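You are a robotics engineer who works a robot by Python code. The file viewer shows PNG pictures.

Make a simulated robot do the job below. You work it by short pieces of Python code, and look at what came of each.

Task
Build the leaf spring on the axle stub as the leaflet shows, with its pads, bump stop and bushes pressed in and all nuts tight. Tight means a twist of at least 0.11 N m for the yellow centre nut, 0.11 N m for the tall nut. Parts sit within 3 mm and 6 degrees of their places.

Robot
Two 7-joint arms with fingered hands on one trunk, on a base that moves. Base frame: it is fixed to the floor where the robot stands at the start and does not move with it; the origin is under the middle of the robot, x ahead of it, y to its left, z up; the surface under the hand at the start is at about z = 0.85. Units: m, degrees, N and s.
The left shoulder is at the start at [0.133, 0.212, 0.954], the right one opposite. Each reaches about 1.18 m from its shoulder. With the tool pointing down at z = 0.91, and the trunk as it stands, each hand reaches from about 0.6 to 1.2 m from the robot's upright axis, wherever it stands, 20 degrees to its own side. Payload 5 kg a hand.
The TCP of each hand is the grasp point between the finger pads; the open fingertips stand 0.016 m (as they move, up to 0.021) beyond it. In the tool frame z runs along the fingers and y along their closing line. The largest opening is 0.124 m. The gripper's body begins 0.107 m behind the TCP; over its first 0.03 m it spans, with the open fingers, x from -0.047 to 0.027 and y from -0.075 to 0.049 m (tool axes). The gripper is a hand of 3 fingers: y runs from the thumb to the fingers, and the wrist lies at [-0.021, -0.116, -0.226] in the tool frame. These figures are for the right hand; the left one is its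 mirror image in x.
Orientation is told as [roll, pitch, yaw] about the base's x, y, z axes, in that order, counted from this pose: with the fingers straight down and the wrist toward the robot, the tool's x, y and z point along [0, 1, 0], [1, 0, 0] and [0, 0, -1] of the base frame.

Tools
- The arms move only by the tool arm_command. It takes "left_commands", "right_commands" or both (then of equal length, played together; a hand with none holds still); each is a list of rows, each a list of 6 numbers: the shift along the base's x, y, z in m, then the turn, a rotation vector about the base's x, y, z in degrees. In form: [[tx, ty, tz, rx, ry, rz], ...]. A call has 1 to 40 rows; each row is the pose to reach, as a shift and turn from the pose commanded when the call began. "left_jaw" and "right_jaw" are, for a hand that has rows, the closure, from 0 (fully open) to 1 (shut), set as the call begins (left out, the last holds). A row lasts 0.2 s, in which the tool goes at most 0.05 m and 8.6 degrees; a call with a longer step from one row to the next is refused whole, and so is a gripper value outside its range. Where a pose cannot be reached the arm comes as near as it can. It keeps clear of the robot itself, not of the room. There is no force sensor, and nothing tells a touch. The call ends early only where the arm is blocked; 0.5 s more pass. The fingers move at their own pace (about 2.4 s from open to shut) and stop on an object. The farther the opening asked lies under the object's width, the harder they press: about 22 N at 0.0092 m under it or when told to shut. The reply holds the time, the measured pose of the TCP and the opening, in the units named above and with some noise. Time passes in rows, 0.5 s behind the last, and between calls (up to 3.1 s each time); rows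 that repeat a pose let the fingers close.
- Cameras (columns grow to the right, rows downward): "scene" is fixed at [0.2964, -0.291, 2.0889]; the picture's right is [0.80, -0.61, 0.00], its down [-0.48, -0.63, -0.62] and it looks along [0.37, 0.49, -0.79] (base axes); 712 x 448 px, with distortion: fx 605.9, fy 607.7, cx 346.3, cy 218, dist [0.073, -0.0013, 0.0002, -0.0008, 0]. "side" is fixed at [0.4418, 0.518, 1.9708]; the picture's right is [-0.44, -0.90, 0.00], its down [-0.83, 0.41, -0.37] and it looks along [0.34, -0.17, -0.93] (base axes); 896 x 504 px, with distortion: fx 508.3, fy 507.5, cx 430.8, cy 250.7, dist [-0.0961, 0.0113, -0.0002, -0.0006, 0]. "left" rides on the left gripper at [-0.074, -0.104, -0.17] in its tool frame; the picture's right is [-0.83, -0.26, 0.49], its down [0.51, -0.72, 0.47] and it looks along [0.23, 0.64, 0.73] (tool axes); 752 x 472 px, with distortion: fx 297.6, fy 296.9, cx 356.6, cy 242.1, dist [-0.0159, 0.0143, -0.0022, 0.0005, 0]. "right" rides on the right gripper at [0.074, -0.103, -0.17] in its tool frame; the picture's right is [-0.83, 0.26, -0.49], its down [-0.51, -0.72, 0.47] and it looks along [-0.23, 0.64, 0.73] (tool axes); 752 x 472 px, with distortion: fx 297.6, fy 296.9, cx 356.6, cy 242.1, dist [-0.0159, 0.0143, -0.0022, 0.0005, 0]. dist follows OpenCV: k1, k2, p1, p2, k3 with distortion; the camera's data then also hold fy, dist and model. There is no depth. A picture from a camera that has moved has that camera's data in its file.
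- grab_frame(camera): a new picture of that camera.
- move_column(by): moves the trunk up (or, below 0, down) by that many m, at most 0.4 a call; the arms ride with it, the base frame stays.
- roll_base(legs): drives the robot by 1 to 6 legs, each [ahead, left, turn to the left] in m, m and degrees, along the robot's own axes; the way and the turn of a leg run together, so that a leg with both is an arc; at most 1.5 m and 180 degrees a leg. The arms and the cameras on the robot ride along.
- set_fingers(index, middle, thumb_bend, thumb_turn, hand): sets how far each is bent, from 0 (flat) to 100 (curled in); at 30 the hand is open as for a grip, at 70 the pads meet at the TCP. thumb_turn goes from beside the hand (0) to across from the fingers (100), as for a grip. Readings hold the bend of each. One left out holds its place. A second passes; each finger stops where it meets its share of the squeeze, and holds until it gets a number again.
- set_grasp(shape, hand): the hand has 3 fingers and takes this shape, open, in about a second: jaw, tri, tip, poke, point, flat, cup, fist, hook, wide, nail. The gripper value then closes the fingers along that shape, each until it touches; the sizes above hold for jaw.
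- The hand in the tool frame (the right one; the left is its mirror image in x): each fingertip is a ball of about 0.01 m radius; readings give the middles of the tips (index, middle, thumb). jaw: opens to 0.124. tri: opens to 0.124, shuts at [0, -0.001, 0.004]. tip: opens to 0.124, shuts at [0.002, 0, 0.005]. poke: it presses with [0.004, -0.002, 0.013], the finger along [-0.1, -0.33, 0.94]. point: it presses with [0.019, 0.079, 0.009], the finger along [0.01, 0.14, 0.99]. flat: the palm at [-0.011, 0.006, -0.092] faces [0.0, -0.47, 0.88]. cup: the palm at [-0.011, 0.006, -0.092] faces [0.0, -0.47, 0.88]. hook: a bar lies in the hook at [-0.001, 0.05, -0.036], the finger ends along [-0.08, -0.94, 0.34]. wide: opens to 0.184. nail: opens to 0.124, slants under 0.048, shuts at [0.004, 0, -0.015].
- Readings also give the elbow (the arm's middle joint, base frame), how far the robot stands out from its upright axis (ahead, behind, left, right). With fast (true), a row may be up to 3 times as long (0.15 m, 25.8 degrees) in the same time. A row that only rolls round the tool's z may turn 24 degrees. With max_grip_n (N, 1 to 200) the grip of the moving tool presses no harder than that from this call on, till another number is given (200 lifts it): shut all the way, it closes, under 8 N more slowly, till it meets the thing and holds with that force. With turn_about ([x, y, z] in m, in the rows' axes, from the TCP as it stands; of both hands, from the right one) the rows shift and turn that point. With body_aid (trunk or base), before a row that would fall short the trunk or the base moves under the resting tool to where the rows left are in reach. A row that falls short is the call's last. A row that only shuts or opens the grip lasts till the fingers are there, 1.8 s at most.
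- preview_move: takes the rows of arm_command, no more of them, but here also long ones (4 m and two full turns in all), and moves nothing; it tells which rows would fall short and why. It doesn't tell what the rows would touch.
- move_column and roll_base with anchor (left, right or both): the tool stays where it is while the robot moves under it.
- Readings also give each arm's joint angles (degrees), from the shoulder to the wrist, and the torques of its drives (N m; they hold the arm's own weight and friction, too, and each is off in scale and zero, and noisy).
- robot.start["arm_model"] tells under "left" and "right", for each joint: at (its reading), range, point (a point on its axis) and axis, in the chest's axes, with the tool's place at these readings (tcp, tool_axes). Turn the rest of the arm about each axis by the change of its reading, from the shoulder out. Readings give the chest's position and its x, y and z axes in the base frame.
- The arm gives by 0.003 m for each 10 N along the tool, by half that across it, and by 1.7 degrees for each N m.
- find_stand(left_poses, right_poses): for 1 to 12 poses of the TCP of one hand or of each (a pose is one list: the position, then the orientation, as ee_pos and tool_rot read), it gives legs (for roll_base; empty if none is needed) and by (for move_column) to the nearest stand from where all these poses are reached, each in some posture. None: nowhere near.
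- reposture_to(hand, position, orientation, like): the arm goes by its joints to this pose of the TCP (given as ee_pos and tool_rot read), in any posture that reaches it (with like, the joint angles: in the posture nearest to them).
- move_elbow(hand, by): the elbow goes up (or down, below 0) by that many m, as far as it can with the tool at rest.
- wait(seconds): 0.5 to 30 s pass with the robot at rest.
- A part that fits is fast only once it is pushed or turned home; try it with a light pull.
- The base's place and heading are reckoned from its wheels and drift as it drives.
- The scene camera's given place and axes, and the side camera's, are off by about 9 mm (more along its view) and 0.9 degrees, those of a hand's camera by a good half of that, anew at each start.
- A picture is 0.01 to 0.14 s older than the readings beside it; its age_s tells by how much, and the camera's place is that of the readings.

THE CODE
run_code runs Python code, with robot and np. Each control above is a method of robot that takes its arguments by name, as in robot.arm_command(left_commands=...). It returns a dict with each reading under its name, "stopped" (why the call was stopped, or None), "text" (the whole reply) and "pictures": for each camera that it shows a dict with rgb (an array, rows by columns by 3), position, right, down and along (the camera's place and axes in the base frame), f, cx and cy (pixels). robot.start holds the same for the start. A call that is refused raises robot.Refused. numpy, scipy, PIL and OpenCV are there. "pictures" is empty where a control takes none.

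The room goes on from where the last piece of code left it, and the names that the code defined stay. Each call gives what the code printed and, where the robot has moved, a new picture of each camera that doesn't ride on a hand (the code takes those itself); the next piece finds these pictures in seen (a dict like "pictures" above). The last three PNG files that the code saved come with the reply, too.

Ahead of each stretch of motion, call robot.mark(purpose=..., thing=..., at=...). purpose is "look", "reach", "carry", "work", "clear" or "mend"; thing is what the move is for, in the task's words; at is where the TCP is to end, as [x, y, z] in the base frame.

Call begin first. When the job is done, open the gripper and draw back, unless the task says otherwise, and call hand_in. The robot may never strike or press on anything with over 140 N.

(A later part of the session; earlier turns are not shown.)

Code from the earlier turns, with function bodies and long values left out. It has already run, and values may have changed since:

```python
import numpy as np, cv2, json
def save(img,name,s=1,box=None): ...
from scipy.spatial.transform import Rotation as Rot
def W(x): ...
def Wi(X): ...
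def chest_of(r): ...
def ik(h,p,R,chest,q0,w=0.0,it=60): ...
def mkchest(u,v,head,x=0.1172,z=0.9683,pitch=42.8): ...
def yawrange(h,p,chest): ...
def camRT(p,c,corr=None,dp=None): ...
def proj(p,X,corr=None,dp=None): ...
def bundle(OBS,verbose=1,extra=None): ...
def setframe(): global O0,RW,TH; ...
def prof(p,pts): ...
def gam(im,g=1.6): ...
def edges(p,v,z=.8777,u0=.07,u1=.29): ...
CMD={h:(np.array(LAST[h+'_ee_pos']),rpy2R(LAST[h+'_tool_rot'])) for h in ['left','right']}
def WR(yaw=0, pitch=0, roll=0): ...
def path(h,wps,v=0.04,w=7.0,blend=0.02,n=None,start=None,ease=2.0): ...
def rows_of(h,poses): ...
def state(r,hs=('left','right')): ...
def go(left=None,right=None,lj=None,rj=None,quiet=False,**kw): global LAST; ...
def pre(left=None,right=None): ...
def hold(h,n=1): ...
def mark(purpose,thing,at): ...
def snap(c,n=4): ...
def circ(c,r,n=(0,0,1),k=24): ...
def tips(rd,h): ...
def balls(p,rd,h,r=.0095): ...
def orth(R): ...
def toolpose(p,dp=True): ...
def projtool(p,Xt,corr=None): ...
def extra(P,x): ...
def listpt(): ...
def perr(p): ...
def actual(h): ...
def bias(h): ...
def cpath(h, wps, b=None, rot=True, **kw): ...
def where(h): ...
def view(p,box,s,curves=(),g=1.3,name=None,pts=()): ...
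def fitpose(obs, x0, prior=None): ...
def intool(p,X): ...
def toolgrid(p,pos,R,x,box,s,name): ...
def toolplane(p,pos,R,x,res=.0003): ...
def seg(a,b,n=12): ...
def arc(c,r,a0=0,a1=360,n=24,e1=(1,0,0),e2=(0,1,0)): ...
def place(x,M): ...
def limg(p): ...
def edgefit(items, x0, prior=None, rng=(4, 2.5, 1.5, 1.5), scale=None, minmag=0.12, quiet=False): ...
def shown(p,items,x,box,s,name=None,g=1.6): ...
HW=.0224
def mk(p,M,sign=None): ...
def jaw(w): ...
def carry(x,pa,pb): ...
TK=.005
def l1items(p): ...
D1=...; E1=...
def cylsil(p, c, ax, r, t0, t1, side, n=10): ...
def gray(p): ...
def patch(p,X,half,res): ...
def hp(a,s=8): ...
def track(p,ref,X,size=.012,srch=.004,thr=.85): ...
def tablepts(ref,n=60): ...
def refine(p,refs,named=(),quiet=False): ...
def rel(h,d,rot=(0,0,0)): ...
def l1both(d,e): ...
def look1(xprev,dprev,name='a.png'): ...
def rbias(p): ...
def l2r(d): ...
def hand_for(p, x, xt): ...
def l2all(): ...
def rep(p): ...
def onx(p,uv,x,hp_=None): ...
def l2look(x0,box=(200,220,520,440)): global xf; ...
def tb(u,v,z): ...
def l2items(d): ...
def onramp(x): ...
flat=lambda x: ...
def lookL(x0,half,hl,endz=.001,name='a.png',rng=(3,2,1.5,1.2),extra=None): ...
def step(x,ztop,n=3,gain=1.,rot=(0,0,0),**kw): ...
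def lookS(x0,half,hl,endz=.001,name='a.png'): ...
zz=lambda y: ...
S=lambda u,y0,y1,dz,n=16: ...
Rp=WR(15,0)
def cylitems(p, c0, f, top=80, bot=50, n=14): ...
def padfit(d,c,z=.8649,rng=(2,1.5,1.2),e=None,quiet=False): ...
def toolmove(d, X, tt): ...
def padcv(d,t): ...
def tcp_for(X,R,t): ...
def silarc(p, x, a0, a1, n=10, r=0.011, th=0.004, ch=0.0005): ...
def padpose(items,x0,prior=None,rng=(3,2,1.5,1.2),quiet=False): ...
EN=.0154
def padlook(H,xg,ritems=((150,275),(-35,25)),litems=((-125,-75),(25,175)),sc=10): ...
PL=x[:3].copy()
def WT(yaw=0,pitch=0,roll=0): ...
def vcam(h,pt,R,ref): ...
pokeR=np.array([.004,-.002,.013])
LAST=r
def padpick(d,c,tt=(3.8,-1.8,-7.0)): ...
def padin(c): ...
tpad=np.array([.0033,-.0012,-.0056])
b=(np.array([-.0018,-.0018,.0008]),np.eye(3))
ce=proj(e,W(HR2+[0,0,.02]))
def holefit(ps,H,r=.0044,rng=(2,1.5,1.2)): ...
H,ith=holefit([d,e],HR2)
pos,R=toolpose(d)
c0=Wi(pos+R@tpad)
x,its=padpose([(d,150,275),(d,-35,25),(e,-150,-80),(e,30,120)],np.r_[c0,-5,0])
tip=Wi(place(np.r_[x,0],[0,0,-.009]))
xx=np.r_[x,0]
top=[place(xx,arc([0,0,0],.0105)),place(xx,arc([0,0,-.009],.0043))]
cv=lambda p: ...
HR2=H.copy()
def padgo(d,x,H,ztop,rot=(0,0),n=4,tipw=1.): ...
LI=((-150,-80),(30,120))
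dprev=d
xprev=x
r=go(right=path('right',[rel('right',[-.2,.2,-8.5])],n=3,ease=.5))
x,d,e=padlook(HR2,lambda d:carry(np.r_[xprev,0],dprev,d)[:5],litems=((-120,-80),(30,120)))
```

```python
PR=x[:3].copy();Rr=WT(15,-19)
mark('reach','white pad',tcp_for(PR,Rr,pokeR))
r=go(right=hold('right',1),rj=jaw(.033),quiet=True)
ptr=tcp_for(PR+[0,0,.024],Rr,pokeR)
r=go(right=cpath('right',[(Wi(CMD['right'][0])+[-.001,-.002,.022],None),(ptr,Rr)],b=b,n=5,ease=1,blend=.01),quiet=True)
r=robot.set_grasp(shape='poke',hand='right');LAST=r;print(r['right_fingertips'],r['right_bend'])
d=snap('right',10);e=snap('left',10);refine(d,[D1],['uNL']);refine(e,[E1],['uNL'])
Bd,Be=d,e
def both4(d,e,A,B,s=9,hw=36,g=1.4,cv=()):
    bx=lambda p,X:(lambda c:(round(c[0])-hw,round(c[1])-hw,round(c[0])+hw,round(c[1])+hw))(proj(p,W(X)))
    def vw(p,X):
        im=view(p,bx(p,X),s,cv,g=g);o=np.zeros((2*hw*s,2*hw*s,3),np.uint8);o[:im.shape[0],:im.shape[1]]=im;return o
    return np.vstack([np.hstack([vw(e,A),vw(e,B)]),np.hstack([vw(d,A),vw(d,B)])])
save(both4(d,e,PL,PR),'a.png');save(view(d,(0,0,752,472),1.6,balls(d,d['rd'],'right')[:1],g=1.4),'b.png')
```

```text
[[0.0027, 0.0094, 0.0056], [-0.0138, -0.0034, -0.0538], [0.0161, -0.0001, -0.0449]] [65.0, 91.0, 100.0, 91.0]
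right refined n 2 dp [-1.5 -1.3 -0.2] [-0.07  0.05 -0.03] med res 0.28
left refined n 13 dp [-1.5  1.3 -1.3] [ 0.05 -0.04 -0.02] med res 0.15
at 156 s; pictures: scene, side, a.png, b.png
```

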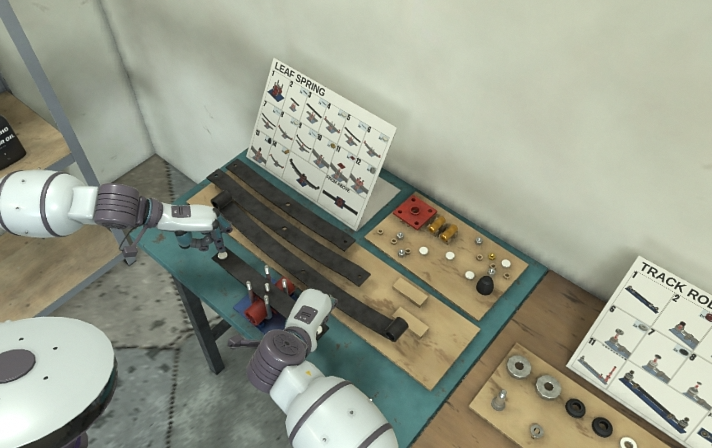

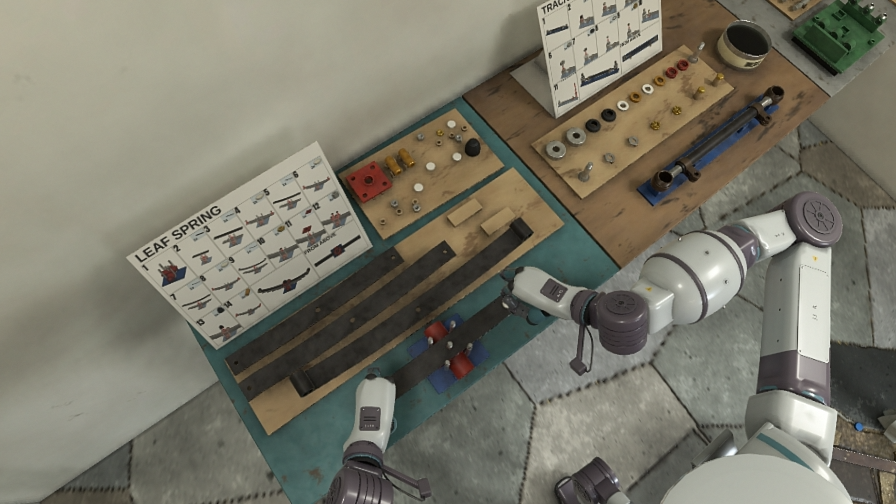

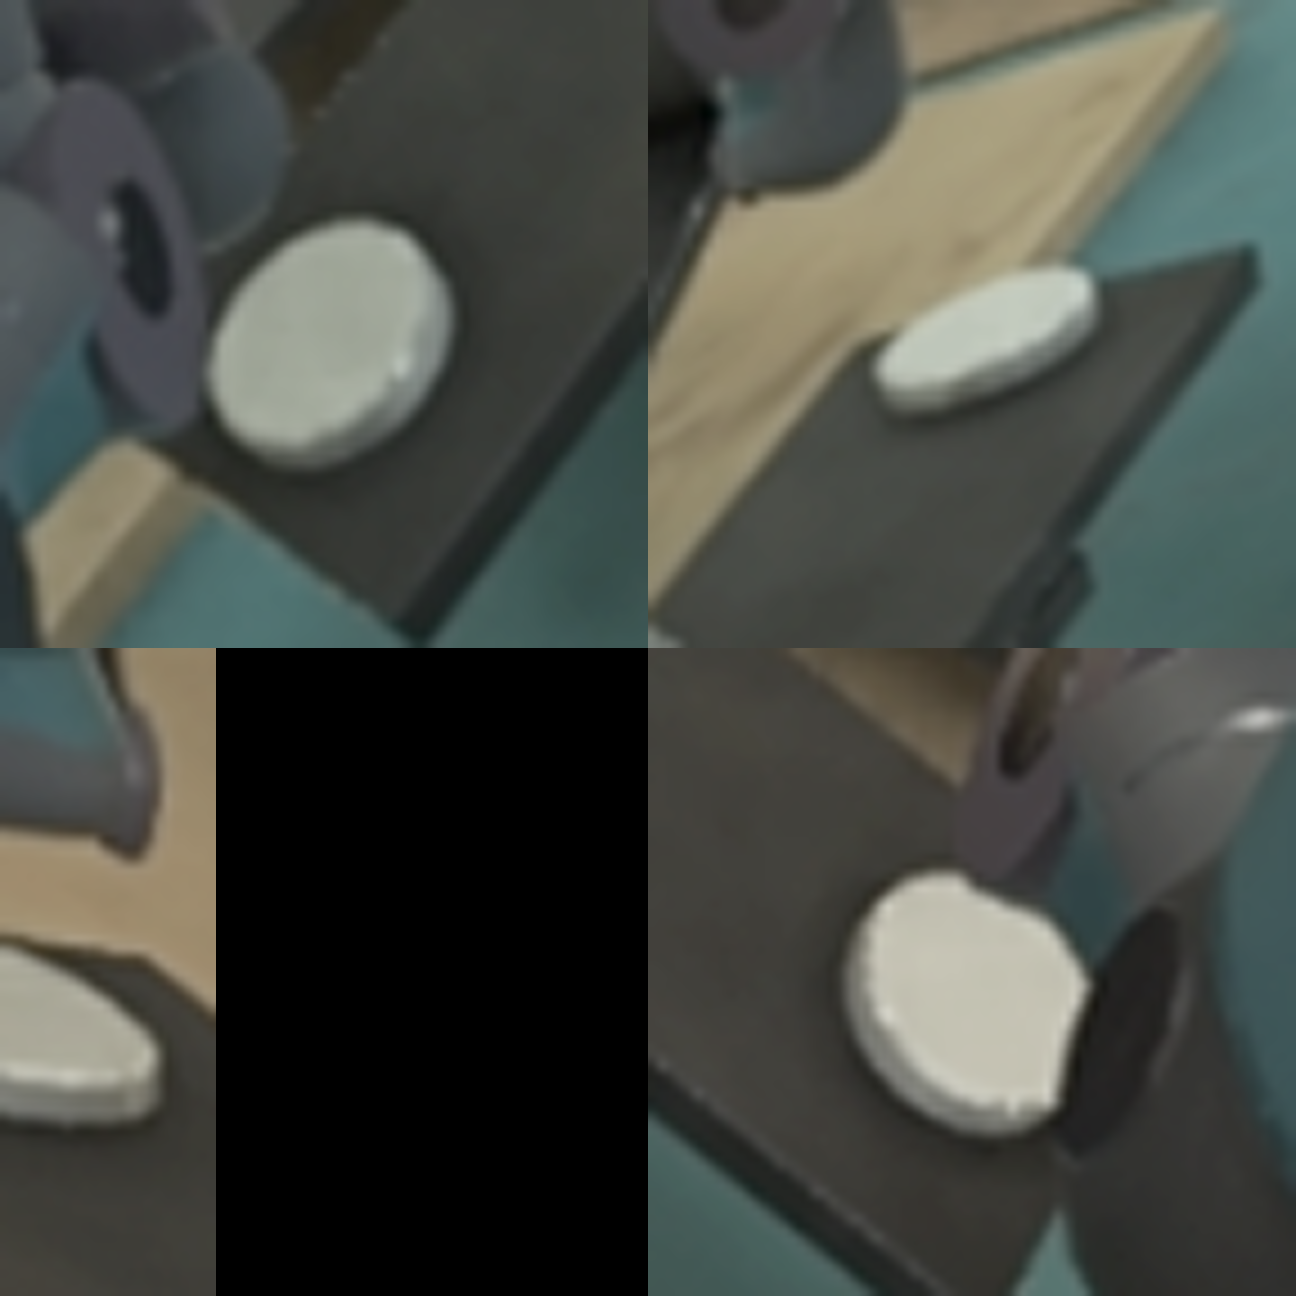

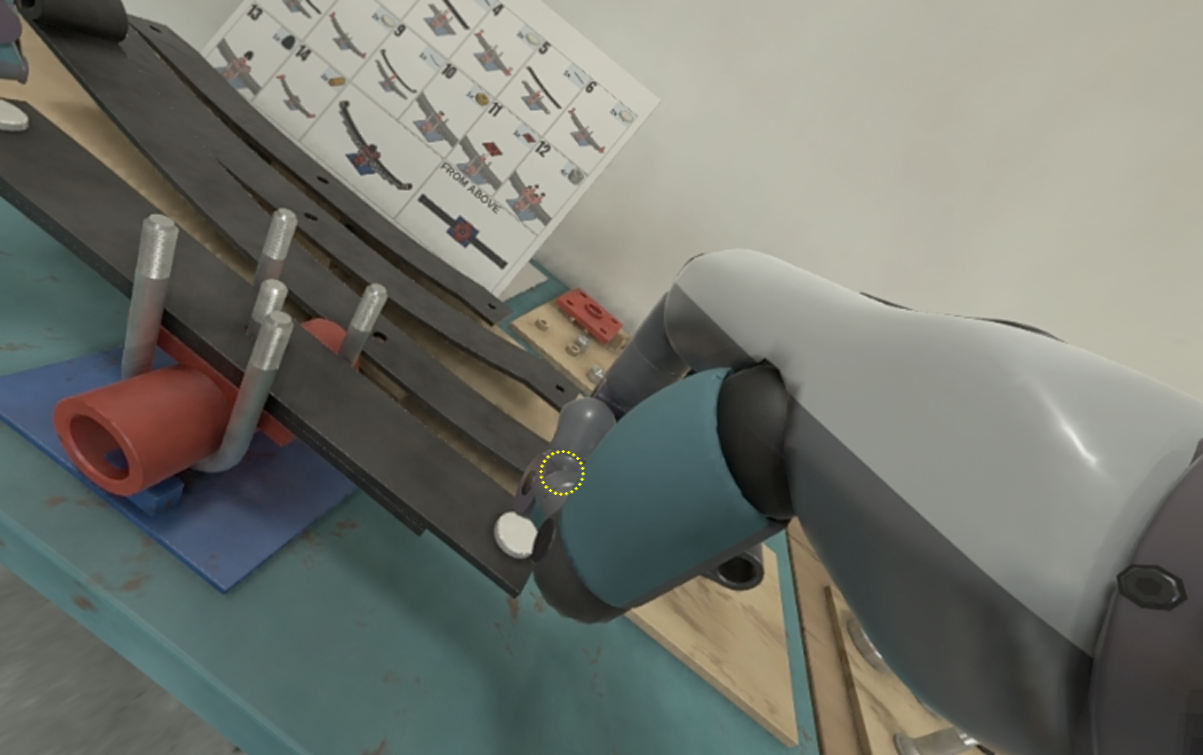

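```python
def sil2(p,x,a0,a1,n): return silarc(p,np.r_[x[0],x[1],x[2]+x[4]/1000.,0,0],a0,a1,n)
def padheight(views,H,h0=5.5,zfix=None,rng=(3,2,1.5,1.2),yaw0=0):
    # views: (pic, leaf edge model segments, pad arcs); x=[u,v,z,yaw,h mm]
    its=[]
    for p,segs,arcs in views:
        its+=[(p,lambda x,M=np.array(M):place(np.r_[x[:3],0,0,x[3]],M)) for M in segs]
        its+=[(p,lambda x,p=p,a=a:sil2(p,x,a[0],a[1],max(4,int((a[1]-a[0])/10)))) for a in arcs]
    x=edgefit(its,np.r_[H,yaw0,h0],prior=(lambda x:[(x[2]-zfix)/.002]*16) if zfix else None,rng=rng,scale=[1e-3]*3+[1,1]);return x,its
def vR(d,e): return [(e,[seg([-HW,-EN+.002,-TK],[-HW,.025,-TK],14),seg([HW,-EN+.003,0],[HW,.035,0],14),seg([-HW+.002,-EN,0],[-.004,-EN,0],8)],[(-160,-70),(20,170)]),
                     (d,[seg([-HW,-EN+.002,-TK],[-HW,.025,-TK],14),seg([HW,.01,0],[HW,.03,0],8),seg([-HW+.002,-EN,0],[-.012,-EN,0],5)],[(70,260)])]
def vL(d,e): return [(e,[seg([-HW,EN-.002,-TK],[-HW,-.025,-TK],14),seg([-HW+.002,EN,0],[.008,EN,0],12),seg([HW,-.02,0],[HW,-.04,0],8)],[(-140,150)]),
                     (d,[seg([HW,EN-.002,0],[HW,-.002,0],8),seg([-HW,-.03,-TK],[-HW,-.06,-TK],8),seg([HW-.002,EN,0],[.008,EN,0],6)],[(-60,90)])]
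xR,itR=padheight(vR(d,e),HR2);xL,itL=padheight(vL(d,e),np.r_[PL[:2],.9207])
def show4(d,e,xL,itL,xR,itR,s=9,hw=36):
    rows=[]
    for p in(e,d):
        row=[]
        for x,it in((xL,itL),(xR,itR)):
            c=proj(p,W(x[:3]));im=view(p,(round(c[0])-hw,round(c[1])-hw,round(c[0])+hw,round(c[1])+hw),s,[i[1](x) for i in it if i[0] is p],g=1.4)
            o=np.zeros((2*hw*s,2*hw*s,3),np.uint8);o[:im.shape[0],:im.shape[1]]=im;row.append(o)
        rows.append(np.hstack(row))
    save(np.vstack(rows),'a.png')
show4(d,e,xL,itL,xR,itR)
for p,t,xx in((d,[.005,.001,.004],xR),(e,[-.005,.001,.004],xL)):
    pos,R=toolpose(p);print(np.round((Wi(pos+R@t)-xx[:3])*1000,1))
```

```text
fit [   2.82 -159.17  921.75    0.29    5.19] sd [0.15 0.13 0.19 0.27 0.17] rms [(0.09, 14), (0.29, 14), (0.25, 7), (0.25, 9), (0.16, 15), (0.08, 14), (0.16, 8), (0.2, 5), (0.22, 19)]
fit [  1.98 151.32 920.84  -0.63   4.67] sd [0.1  0.11 0.16 0.21 0.2 ] rms [(0.23, 14), (0.33, 12), (0.92, 7), (0.52, 29), (0.07, 8), (0.11, 3), (1.01, 3), (0.12, 15)]
[-1.2  2.1 39.9]
[-3.1 -2.5 32.3]
at 156 s; pictures: a.png
```

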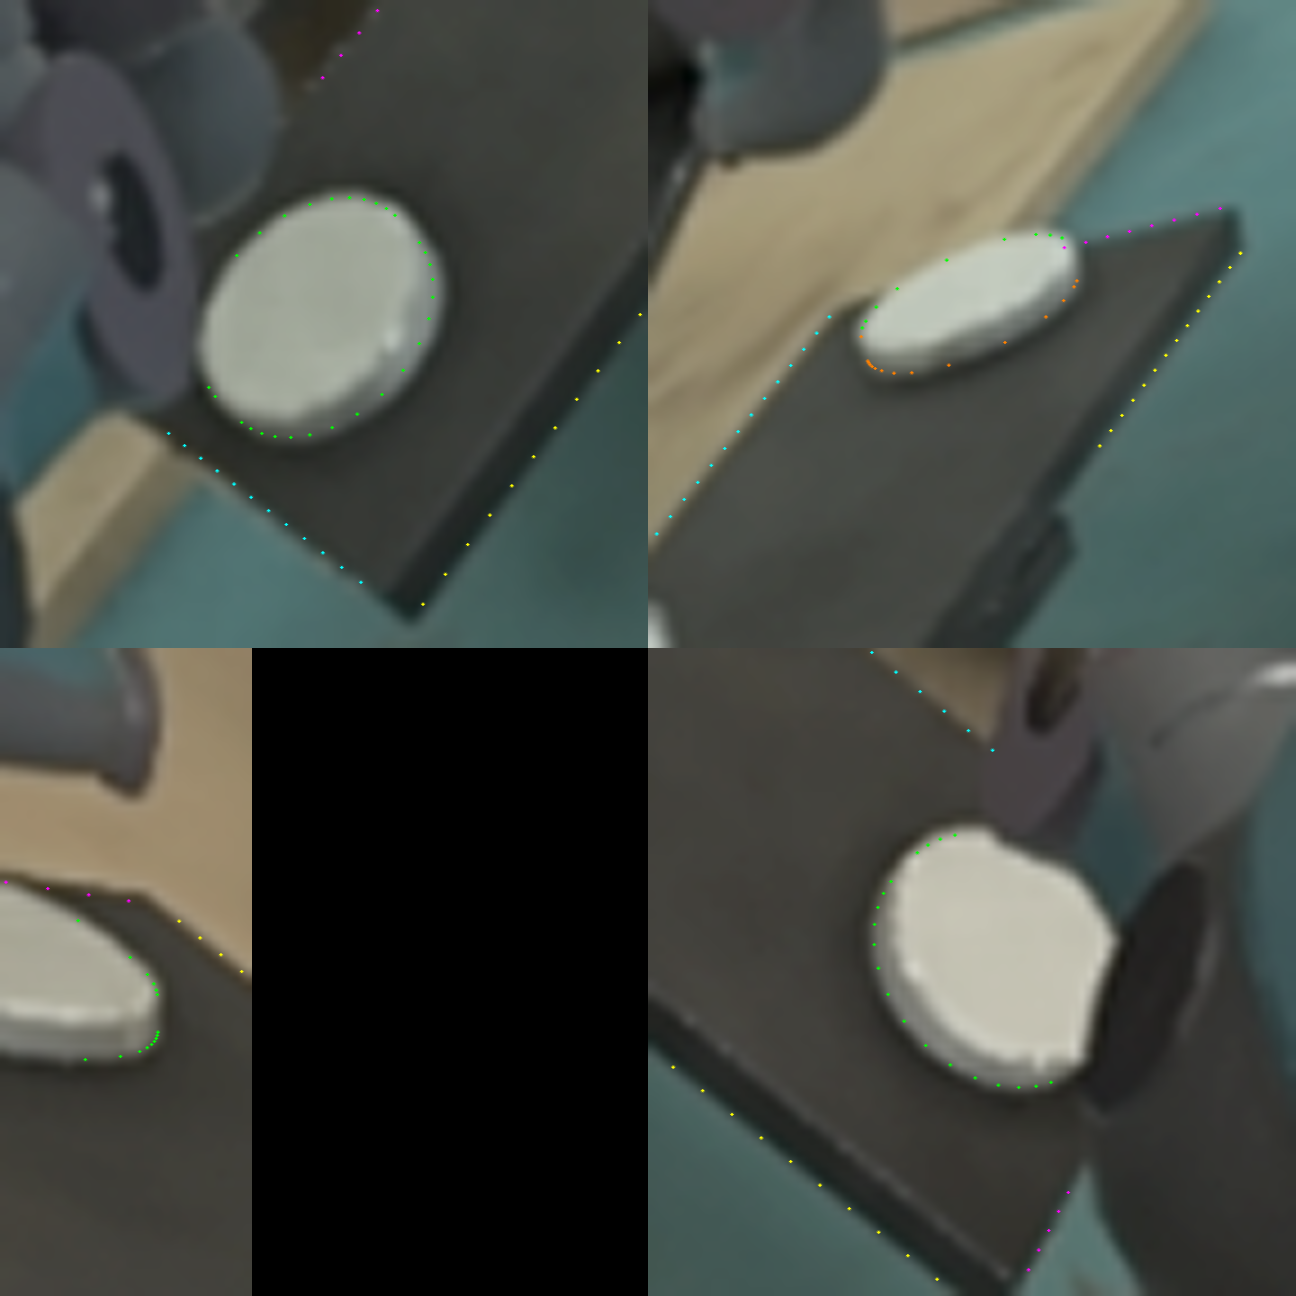

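```python
HOVER=dict(CMD);t0={h:np.array(LAST[h+'_joint torques']) for h in('left','right')}
mark('work','white pads',tcp_for(PR,Rr,pokeR))
def press2(mvL,mvR,over=14,n1=3,n2=4,holdn=1):
    out={}
    for h,mv in(('left',mvL),('right',mvR)):
        a=path(h,[rel(h,mv)],n=n1,ease=1);c=rel(h,np.array(mv)+[0,0,-over])
        b_=path(h,[c],n=n2,ease=1,start=a[-1]);out[h]=a+b_+[b_[-1]]*holdn
    return go(left=out['left'],right=out['right'],max_grip_n=200)
r=press2([-.6,5.1,-15.8],[-3.1,-3.3,-23.4])
for h in t0: print(h,np.round(np.array(r[h+'_joint torques'])-t0[h],1),r[h+'_fingertips'][0])
d=snap('right',6);e=snap('left',6);refine(d,[D1],['uNL']);refine(e,[E1],['uNL'])
save(both4(d,e,PL,PR),'a.png')
```

```text
left t 158.3 at [ -3.3 158.5 941.1] err [-3.8 -0.7 14.5] [-0.71 -0.85  0.01] w 0.0 bend [70.0, 93.0, 100.0, 100.0] elb [-0.43  0.62  1.1 ]
right t 158.3 at [  -2.1 -165.6  939.2] err [-2.8 -1.7 12.8] [ 0.91 -1.21  0.05] w 0.0001 bend [70.0, 93.0, 100.0, 100.0] elb [-0.26 -0.67  1.08]
   left joints allow a turn about the tool's z of [210.0, -130.0]
   right joints allow a turn about the tool's z of [0.0, -250.0]
left [-13.9  -0.2 -13.1   0.3   1.   -4.3  -0.4] [-0.0035, 0.0029, 0.0051]
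right [-13.2   2.1 -14.    1.1   4.2  -1.6  -0.6] [0.0036, 0.0035, 0.0033]
right refined n 2 dp [-2.1 -0.8 -0.4] [-0.05  0.07 -0.04] med res 0.22
left refined n 11 dp [-0.9  0.  -0.7] [-0.02  0.06  0.03] med res 0.11
at 158 s; pictures: scene, side, a.png
```

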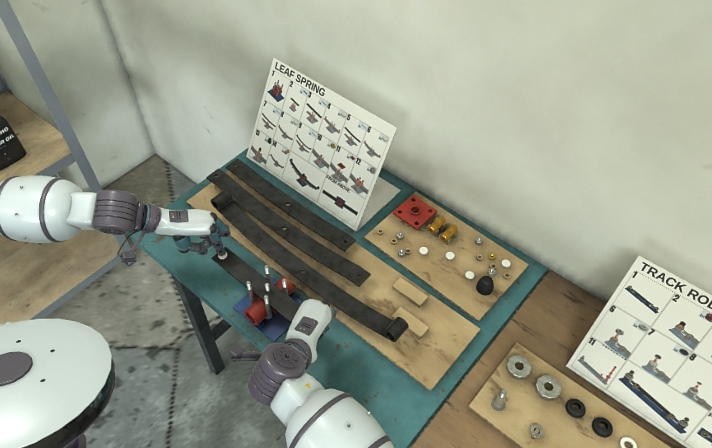

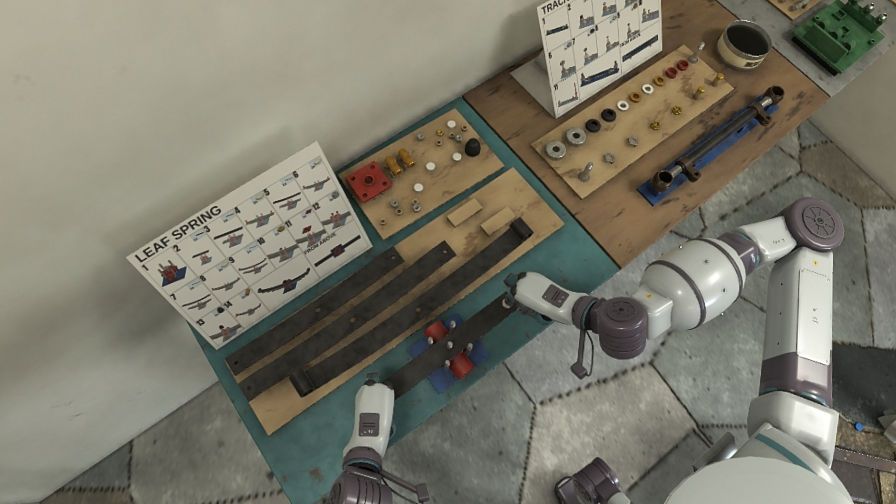

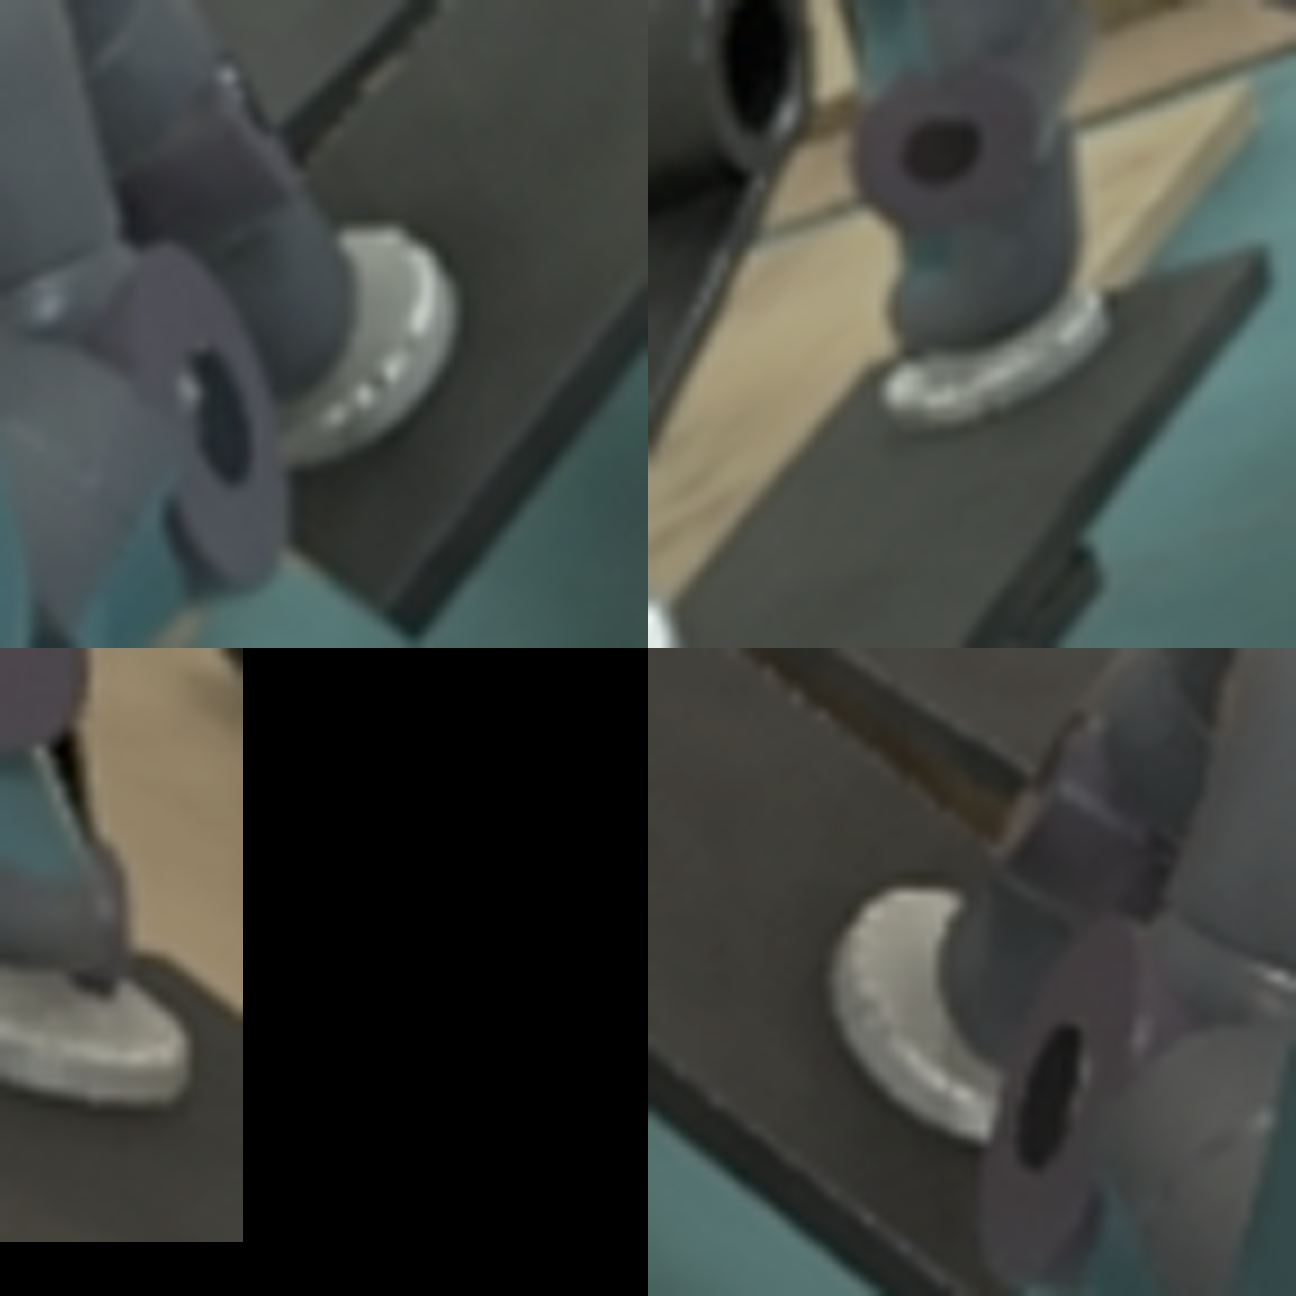

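```python
def vR2(d,e): return [(e,[seg([-HW,-EN+.002,-TK],[-HW,.025,-TK],14),seg([HW,-EN+.003,0],[HW,.035,0],14),seg([-HW+.002,-EN,0],[-.008,-EN,0],8)],[(20,150)]),
                     (d,[seg([-HW,-EN+.002,-TK],[-HW,.025,-TK],14),seg([HW,.014,0],[HW,.03,0],8)],[(110,250)])]
def vL2(d,e): return [(e,[seg([-HW,EN-.002,-TK],[-HW,-.025,-TK],14),seg([-HW+.002,EN,0],[-.008,EN,0],8),seg([HW,-.025,0],[HW,-.04,0],8)],[(-70,80)]),
                     (d,[seg([HW,EN-.002,0],[HW,.004,0],8),seg([-HW,-.03,-TK],[-HW,-.06,-TK],8)],[(-30,90)])]
print('before');padheight(vR2(Bd,Be),xR[:3]);padheight(vL2(Bd,Be),xL[:3])
print('now');xR2,itR=padheight(vR2(d,e),xR[:3]);xL2,itL=padheight(vL2(d,e),xL[:3]);show4(d,e,xL2,itL,xR2,itR)
```

```text
before
fit [   2.82 -158.95  921.73    0.14    5.2 ] sd [0.16 0.16 0.16 0.32 0.19] rms [(0.1, 14), (0.2, 14), (0.08, 8), (0.2, 13), (0.11, 14), (0.1, 8), (0.25, 14)]
fit [  1.45 151.07 921.31  -0.46   3.79] sd [0.12 0.14 0.16 0.26 0.19] rms [(0.18, 14), (0.8, 8), (0.67, 8), (0.15, 15), (0.08, 8), (0.21, 3), (0.32, 12)]
now
fit [   2.41 -158.87  921.64    0.09    4.39] sd [0.19 0.14 0.16 0.37 0.14] rms [(0.06, 14), (0.28, 14), (0.14, 8), (0.29, 10), (0.06, 14), (0.74, 8), (0.12, 14)]
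fit [  1.6  150.8  920.85   0.4    4.26] sd [0.09 0.1  0.12 0.4  0.14] rms [(0.08, 14), (0.95, 4), (0.84, 6), (0.09, 15), (0.21, 8), (0.74, 4), (0.1, 12)]
at 158 s; pictures: a.png
```

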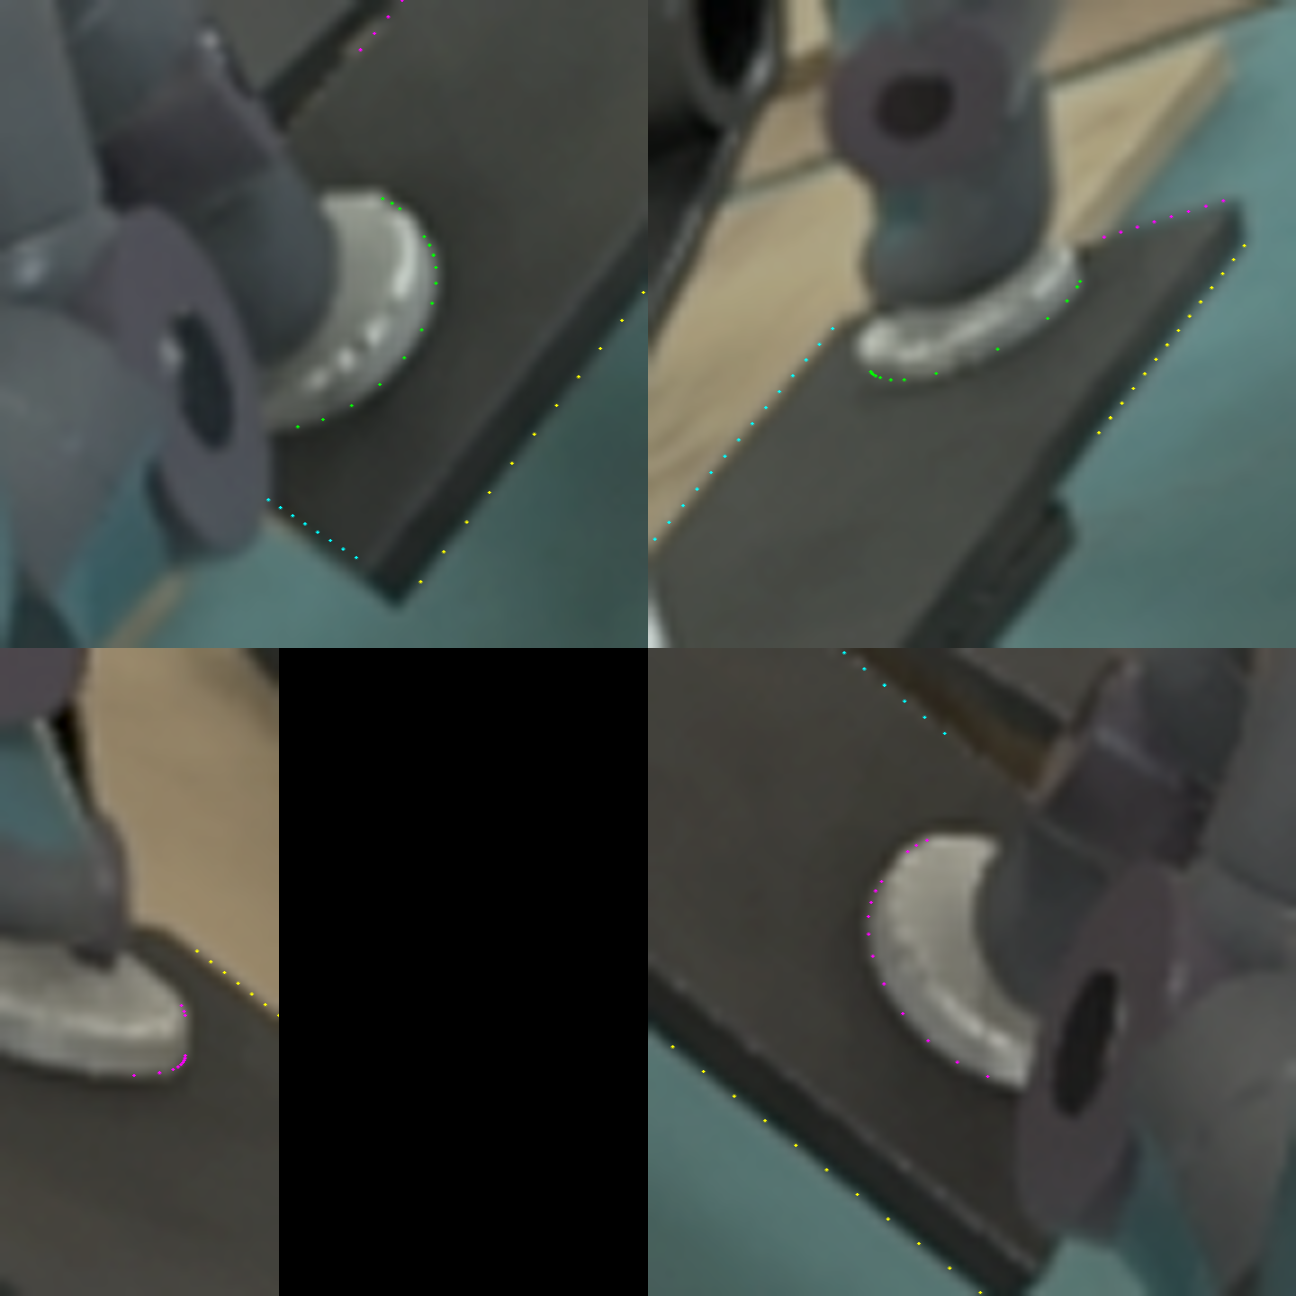

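```python
PR=np.r_[xR2[:2],xR2[2]+.0043];PL=np.r_[xL2[:2],xL2[2]+.0043]
mark('clear','white pads',PR+[0,0,.04])
def unpress(endL,endR,over=14,n1=3,n2=4):
    out={}
    for h,wp in(('left',endL),('right',endR)):
        a=path(h,[rel(h,[0,0,over+3])],n=n1,ease=.5);out[h]=a+path(h,wp,n=n2,ease=1,start=a[-1],blend=.01)
    return go(left=out['left'],right=out['right'])
pth=tcp_for(PR+[0,0,.04],Rp,[.0038,-.0015,-.005])-b[0]
r=unpress([(Wi(HOVER['left'][0]),HOVER['left'][1])],[(pth,Rp)])
d=snap('right',8);e=snap('left',8);refine(d,[D1],['uNL']);refine(e,[E1],['uNL'])
xR3,itR=padheight(vR2(d,e),xR[:3]);xL3,itL=padheight(vL2(d,e)[:1],xL[:3],zfix=.921);show4(d,e,xL3,itL,xR3,itR)
```

```text
left t 160.2 at [  1.8 153.5 956.6] err [ 0.6 -0.6  0.2] [-0.08  0.05  0.11] w 0.0 bend [71.0, 93.0, 100.0, 100.0] elb [-0.42  0.62  1.1 ]
right t 160.2 at [   5.5 -161.8  959.2] err [-1.2 -1.4 -0.9] [ 0.1  -0.39  0.04] w 0.0001 bend [71.0, 93.0, 100.0, 100.0] elb [-0.21 -0.64  1.13]
   left joints allow a turn about the tool's z of [210.0, -130.0]
   right joints allow a turn about the tool's z of [120.0, -230.0]
refine: no landmarks
left refined n 10 dp [-1.3 -0.3 -1.1] [ 0.    0.11 -0.08] med res 0.13
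fit [   3.52 -160.54  920.63    0.1     6.98] sd [0.15 0.53 0.23 0.29 0.21] rms [(0.07, 14), (0.14, 14), (0.16, 8), (0.12, 13), (0.02, 14), (0.22, 8), (0.41, 6)]
fit [  1.09 151.21 921.86   0.61   3.88] sd [0.55 0.2  0.61 0.42 0.19] rms [(0.11, 14), (0.88, 5), (0.5, 8), (0.1, 15)]
at 160 s; pictures: scene, side, a.png
```

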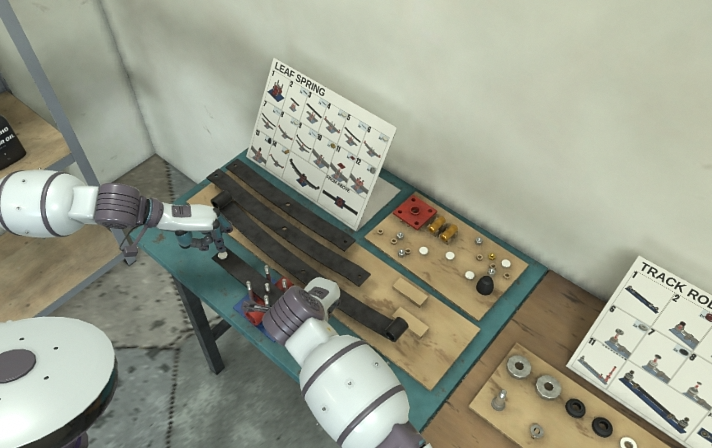

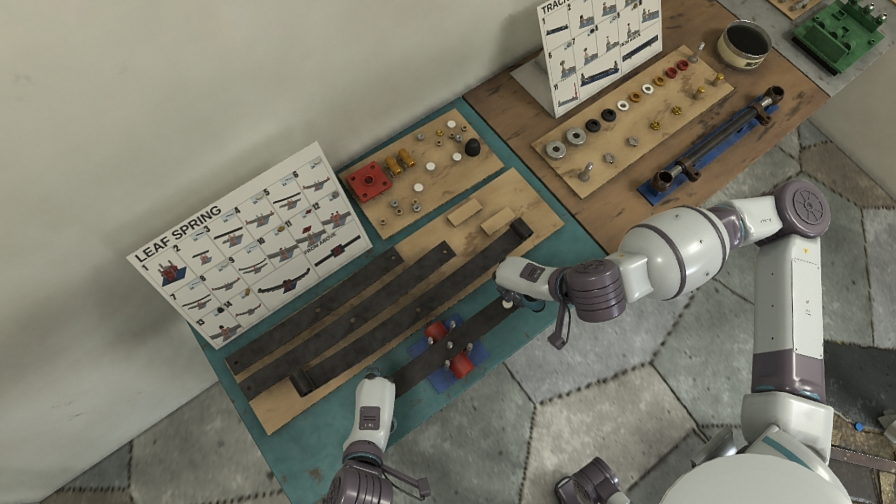

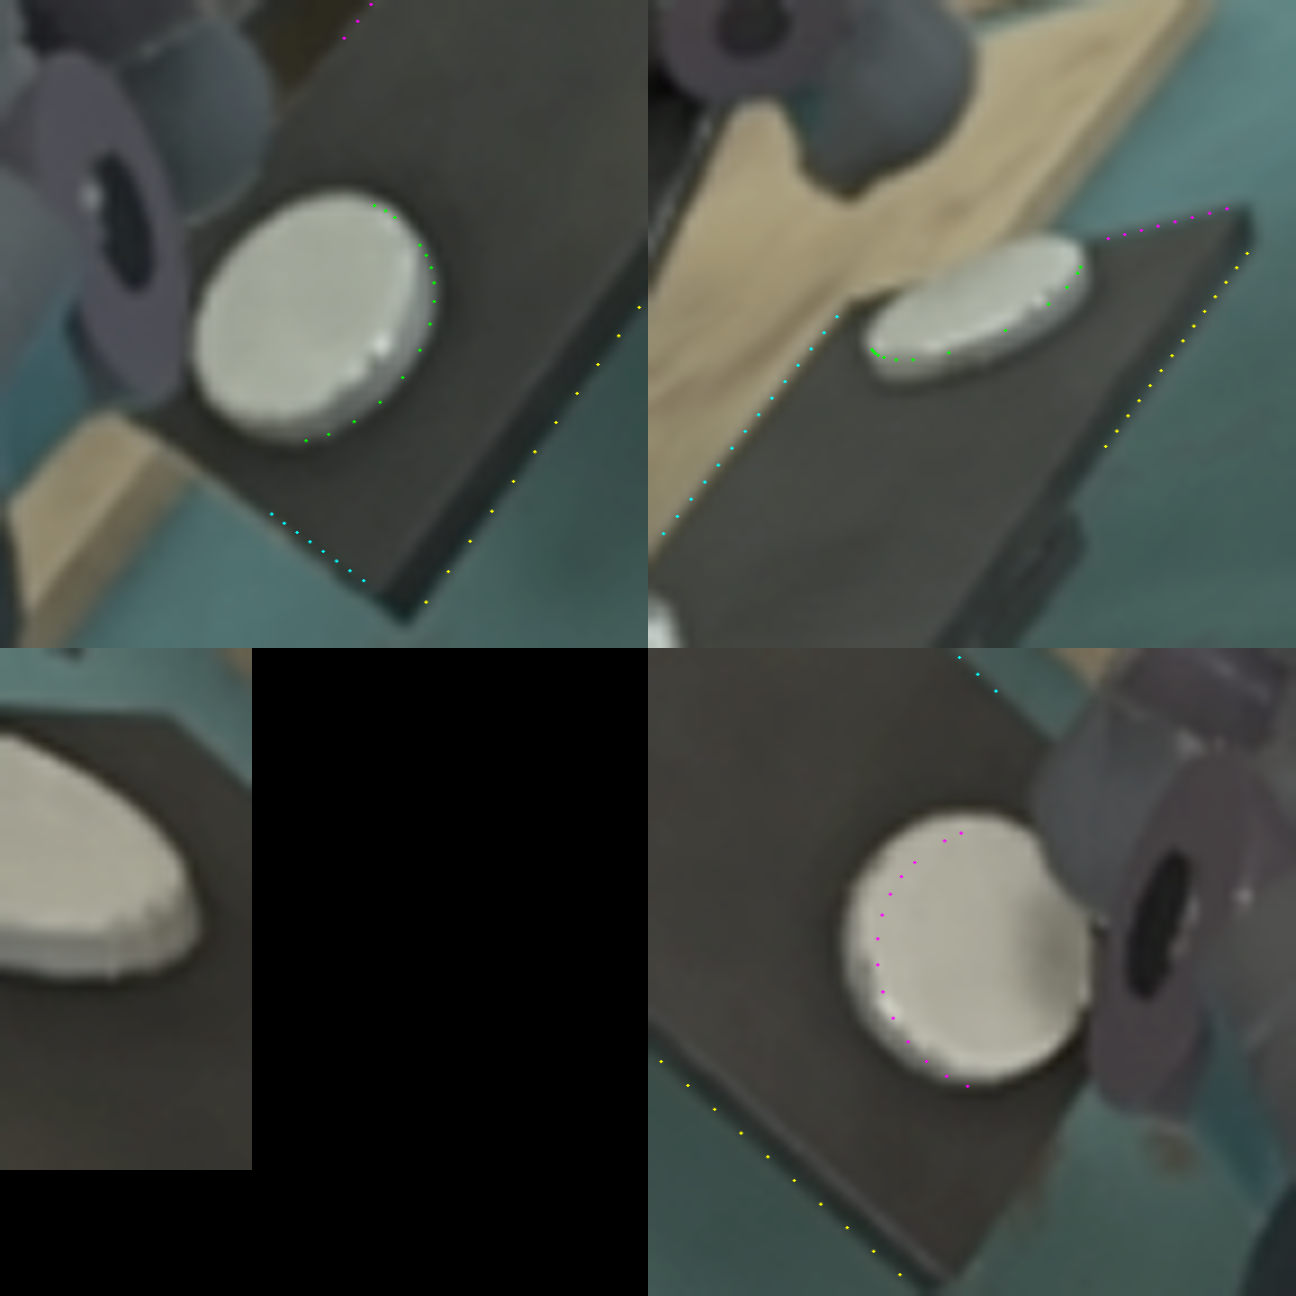

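```python
mark('work','white pad',PR+[0,0,-.005])
r=robot.set_grasp(shape='nail',hand='right');LAST=r
pt=tcp_for(PR,Rp,[.0038,-.0018,-.0048])
r=go(right=cpath('right',[(pt+[0,0,.012],Rp)],b=b,n=7,ease=1),rj=jaw(.033),quiet=True)
d=snap('right',4);refine(d,[D1,Bd],['uNL'])
c,cv=padfit(d,PR,z=PR[2]);mv=toolmove(d,c,(3.8,-1.8,-5.0));print(mv,r['right_gripper_width'])
r=go(right=path('right',[rel('right',mv)],n=3,ease=1));t0=np.array(r['right_joint torques'])
d=snap('right',4);refine(d,[D1,Bd],['uNL']);c,cv=padfit(d,PR,z=PR[2]);print(intool(d,W(c))*1000,t0)
e=snap('left',6);save(both4(d,e,PL,PR,hw=40,s=8),'a.png')
```

```text
right refined n 9 dp [-1.  -1.1  0.3] [-0.06  0.    0.02] med res 0.17
fit [   2.56 -159.07] sd [0.21 0.18] rms [(0.37, 20), (0.32, 11)]
[  1.6158   1.9496 -12.5433] 0.0357
right t 164.0 at [   6.5 -159.3  919.9] err [-2.  -1.   0.1] [ 0.05 -0.19  0.04] w 0.0338 bend [71.0, 93.0, 50.0, 100.0] elb [-0.21 -0.64  1.11]
   right joints allow a turn about the tool's z of [100.0, -230.0]
right refined n 11 dp [-0.7 -1.6 -0.2] [ 0.    0.07 -0.02] med res 0.14
fit [   2.99 -158.69] sd [0.11 0.14] rms [(0.15, 20), (0.66, 9)]
[ 2.4177 -2.0226 -4.7315] [28.28  2.12 19.37 -5.7  -1.18  0.31 -0.41]
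Traceback (most recent call last):
  File "code129", line 9, in <module>
    e=snap('left',6);save(both4(d,e,PL,PR,hw=40,s=8),'a.png')
                          ~~~~~^^^^^^^^^^^^^^^^^^^^^
  File "code124", line 13, in both4
    return np.vstack([np.hstack([vw(e,A),vw(e,B)]),np.hstack([vw(d,A),vw(d,B)])])
                                                              ~~^^^^^
  File "code124", line 12, in vw
    im=view(p,bx(p,X),s,cv,g=g);o=np.zeros((2*hw*s,2*hw*s,3),np.uint8);o[:im.shape[0],:im.shape[1]]=im;return o
                                                                       ~^^^^^^^^^^^^^^^^^^^^^^^^^^^
ValueError: could not broadcast input array from shape (3656,6000,3) into shape (640,640,3)
at 164 s; pictures: scene, side
```

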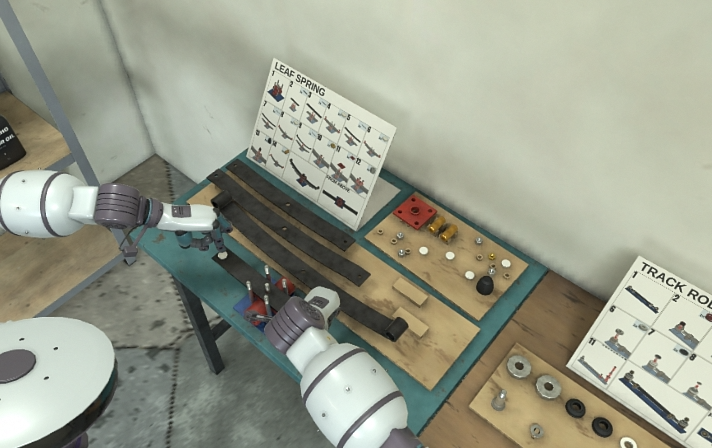

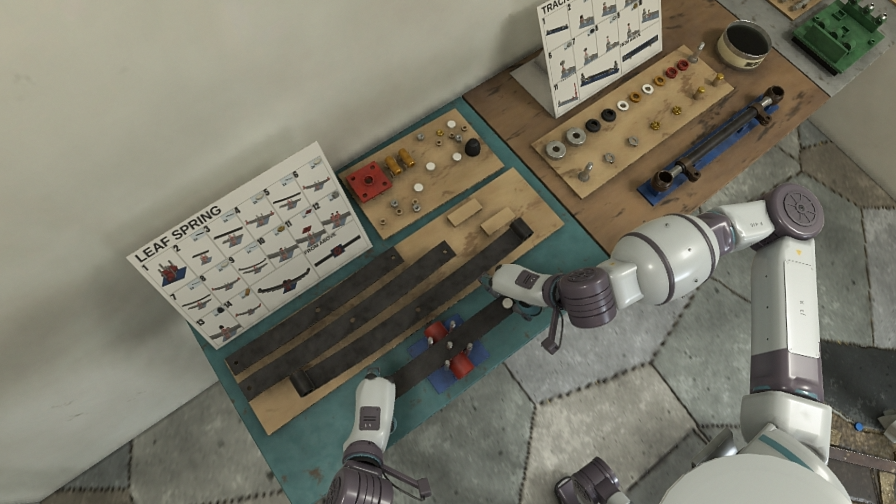

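```python
r=go(right=path('right',[rel('right',[0,-.8,-1.2])],n=1),rj=1.0,max_grip_n=10,quiet=True)
r=go(right=hold('right',1),rj=1.0);t0=np.array(r['right_joint torques']);print(t0,r['right_fingertips'])
e0=snap('left',6)
r=go(right=path('right',[rel('right',[0,0,5.5])],n=3,ease=.5));print(np.array(r['right_joint torques'])-t0)
e=snap('left',6)
c=proj(e0,W(PR));bx=(round(c[0])-40,round(c[1])-35,round(c[0])+40,round(c[1])+55)
save(np.hstack([view(e0,bx,9,g=1.4),view(e,bx,9,g=1.4)]),'a.png')
```

```text
right t 165.5 at [   6.2 -160.2  919. ] err [-2.4 -1.   0.4] [-0.02 -0.32 -0.06] w 0.0265 bend [72.0, 98.0, 50.0, 100.0] elb [-0.21 -0.64  1.11]
   right joints allow a turn about the tool's z of [100.0, -230.0]
[26.76  2.2  17.63 -4.99 -0.79  0.32 -0.47] [[0.0046, 0.0234, -0.0137], [-0.0128, -0.0048, -0.0658], [0.0023, -0.0244, -0.0167]]
right t 167.4 at [   5.9 -160.   926.7] err [-2.6 -0.9  2.6] [-0.02 -0.32  0.04] w 0.0175 bend [73.0, 100.0, 50.0, 100.0] elb [-0.21 -0.64  1.11]
   right joints allow a turn about the tool's z of [100.0, -230.0]
[ 1.07  0.64  0.97 -1.2  -0.31 -0.18  0.03]
at 167 s; pictures: scene, side, a.png
```

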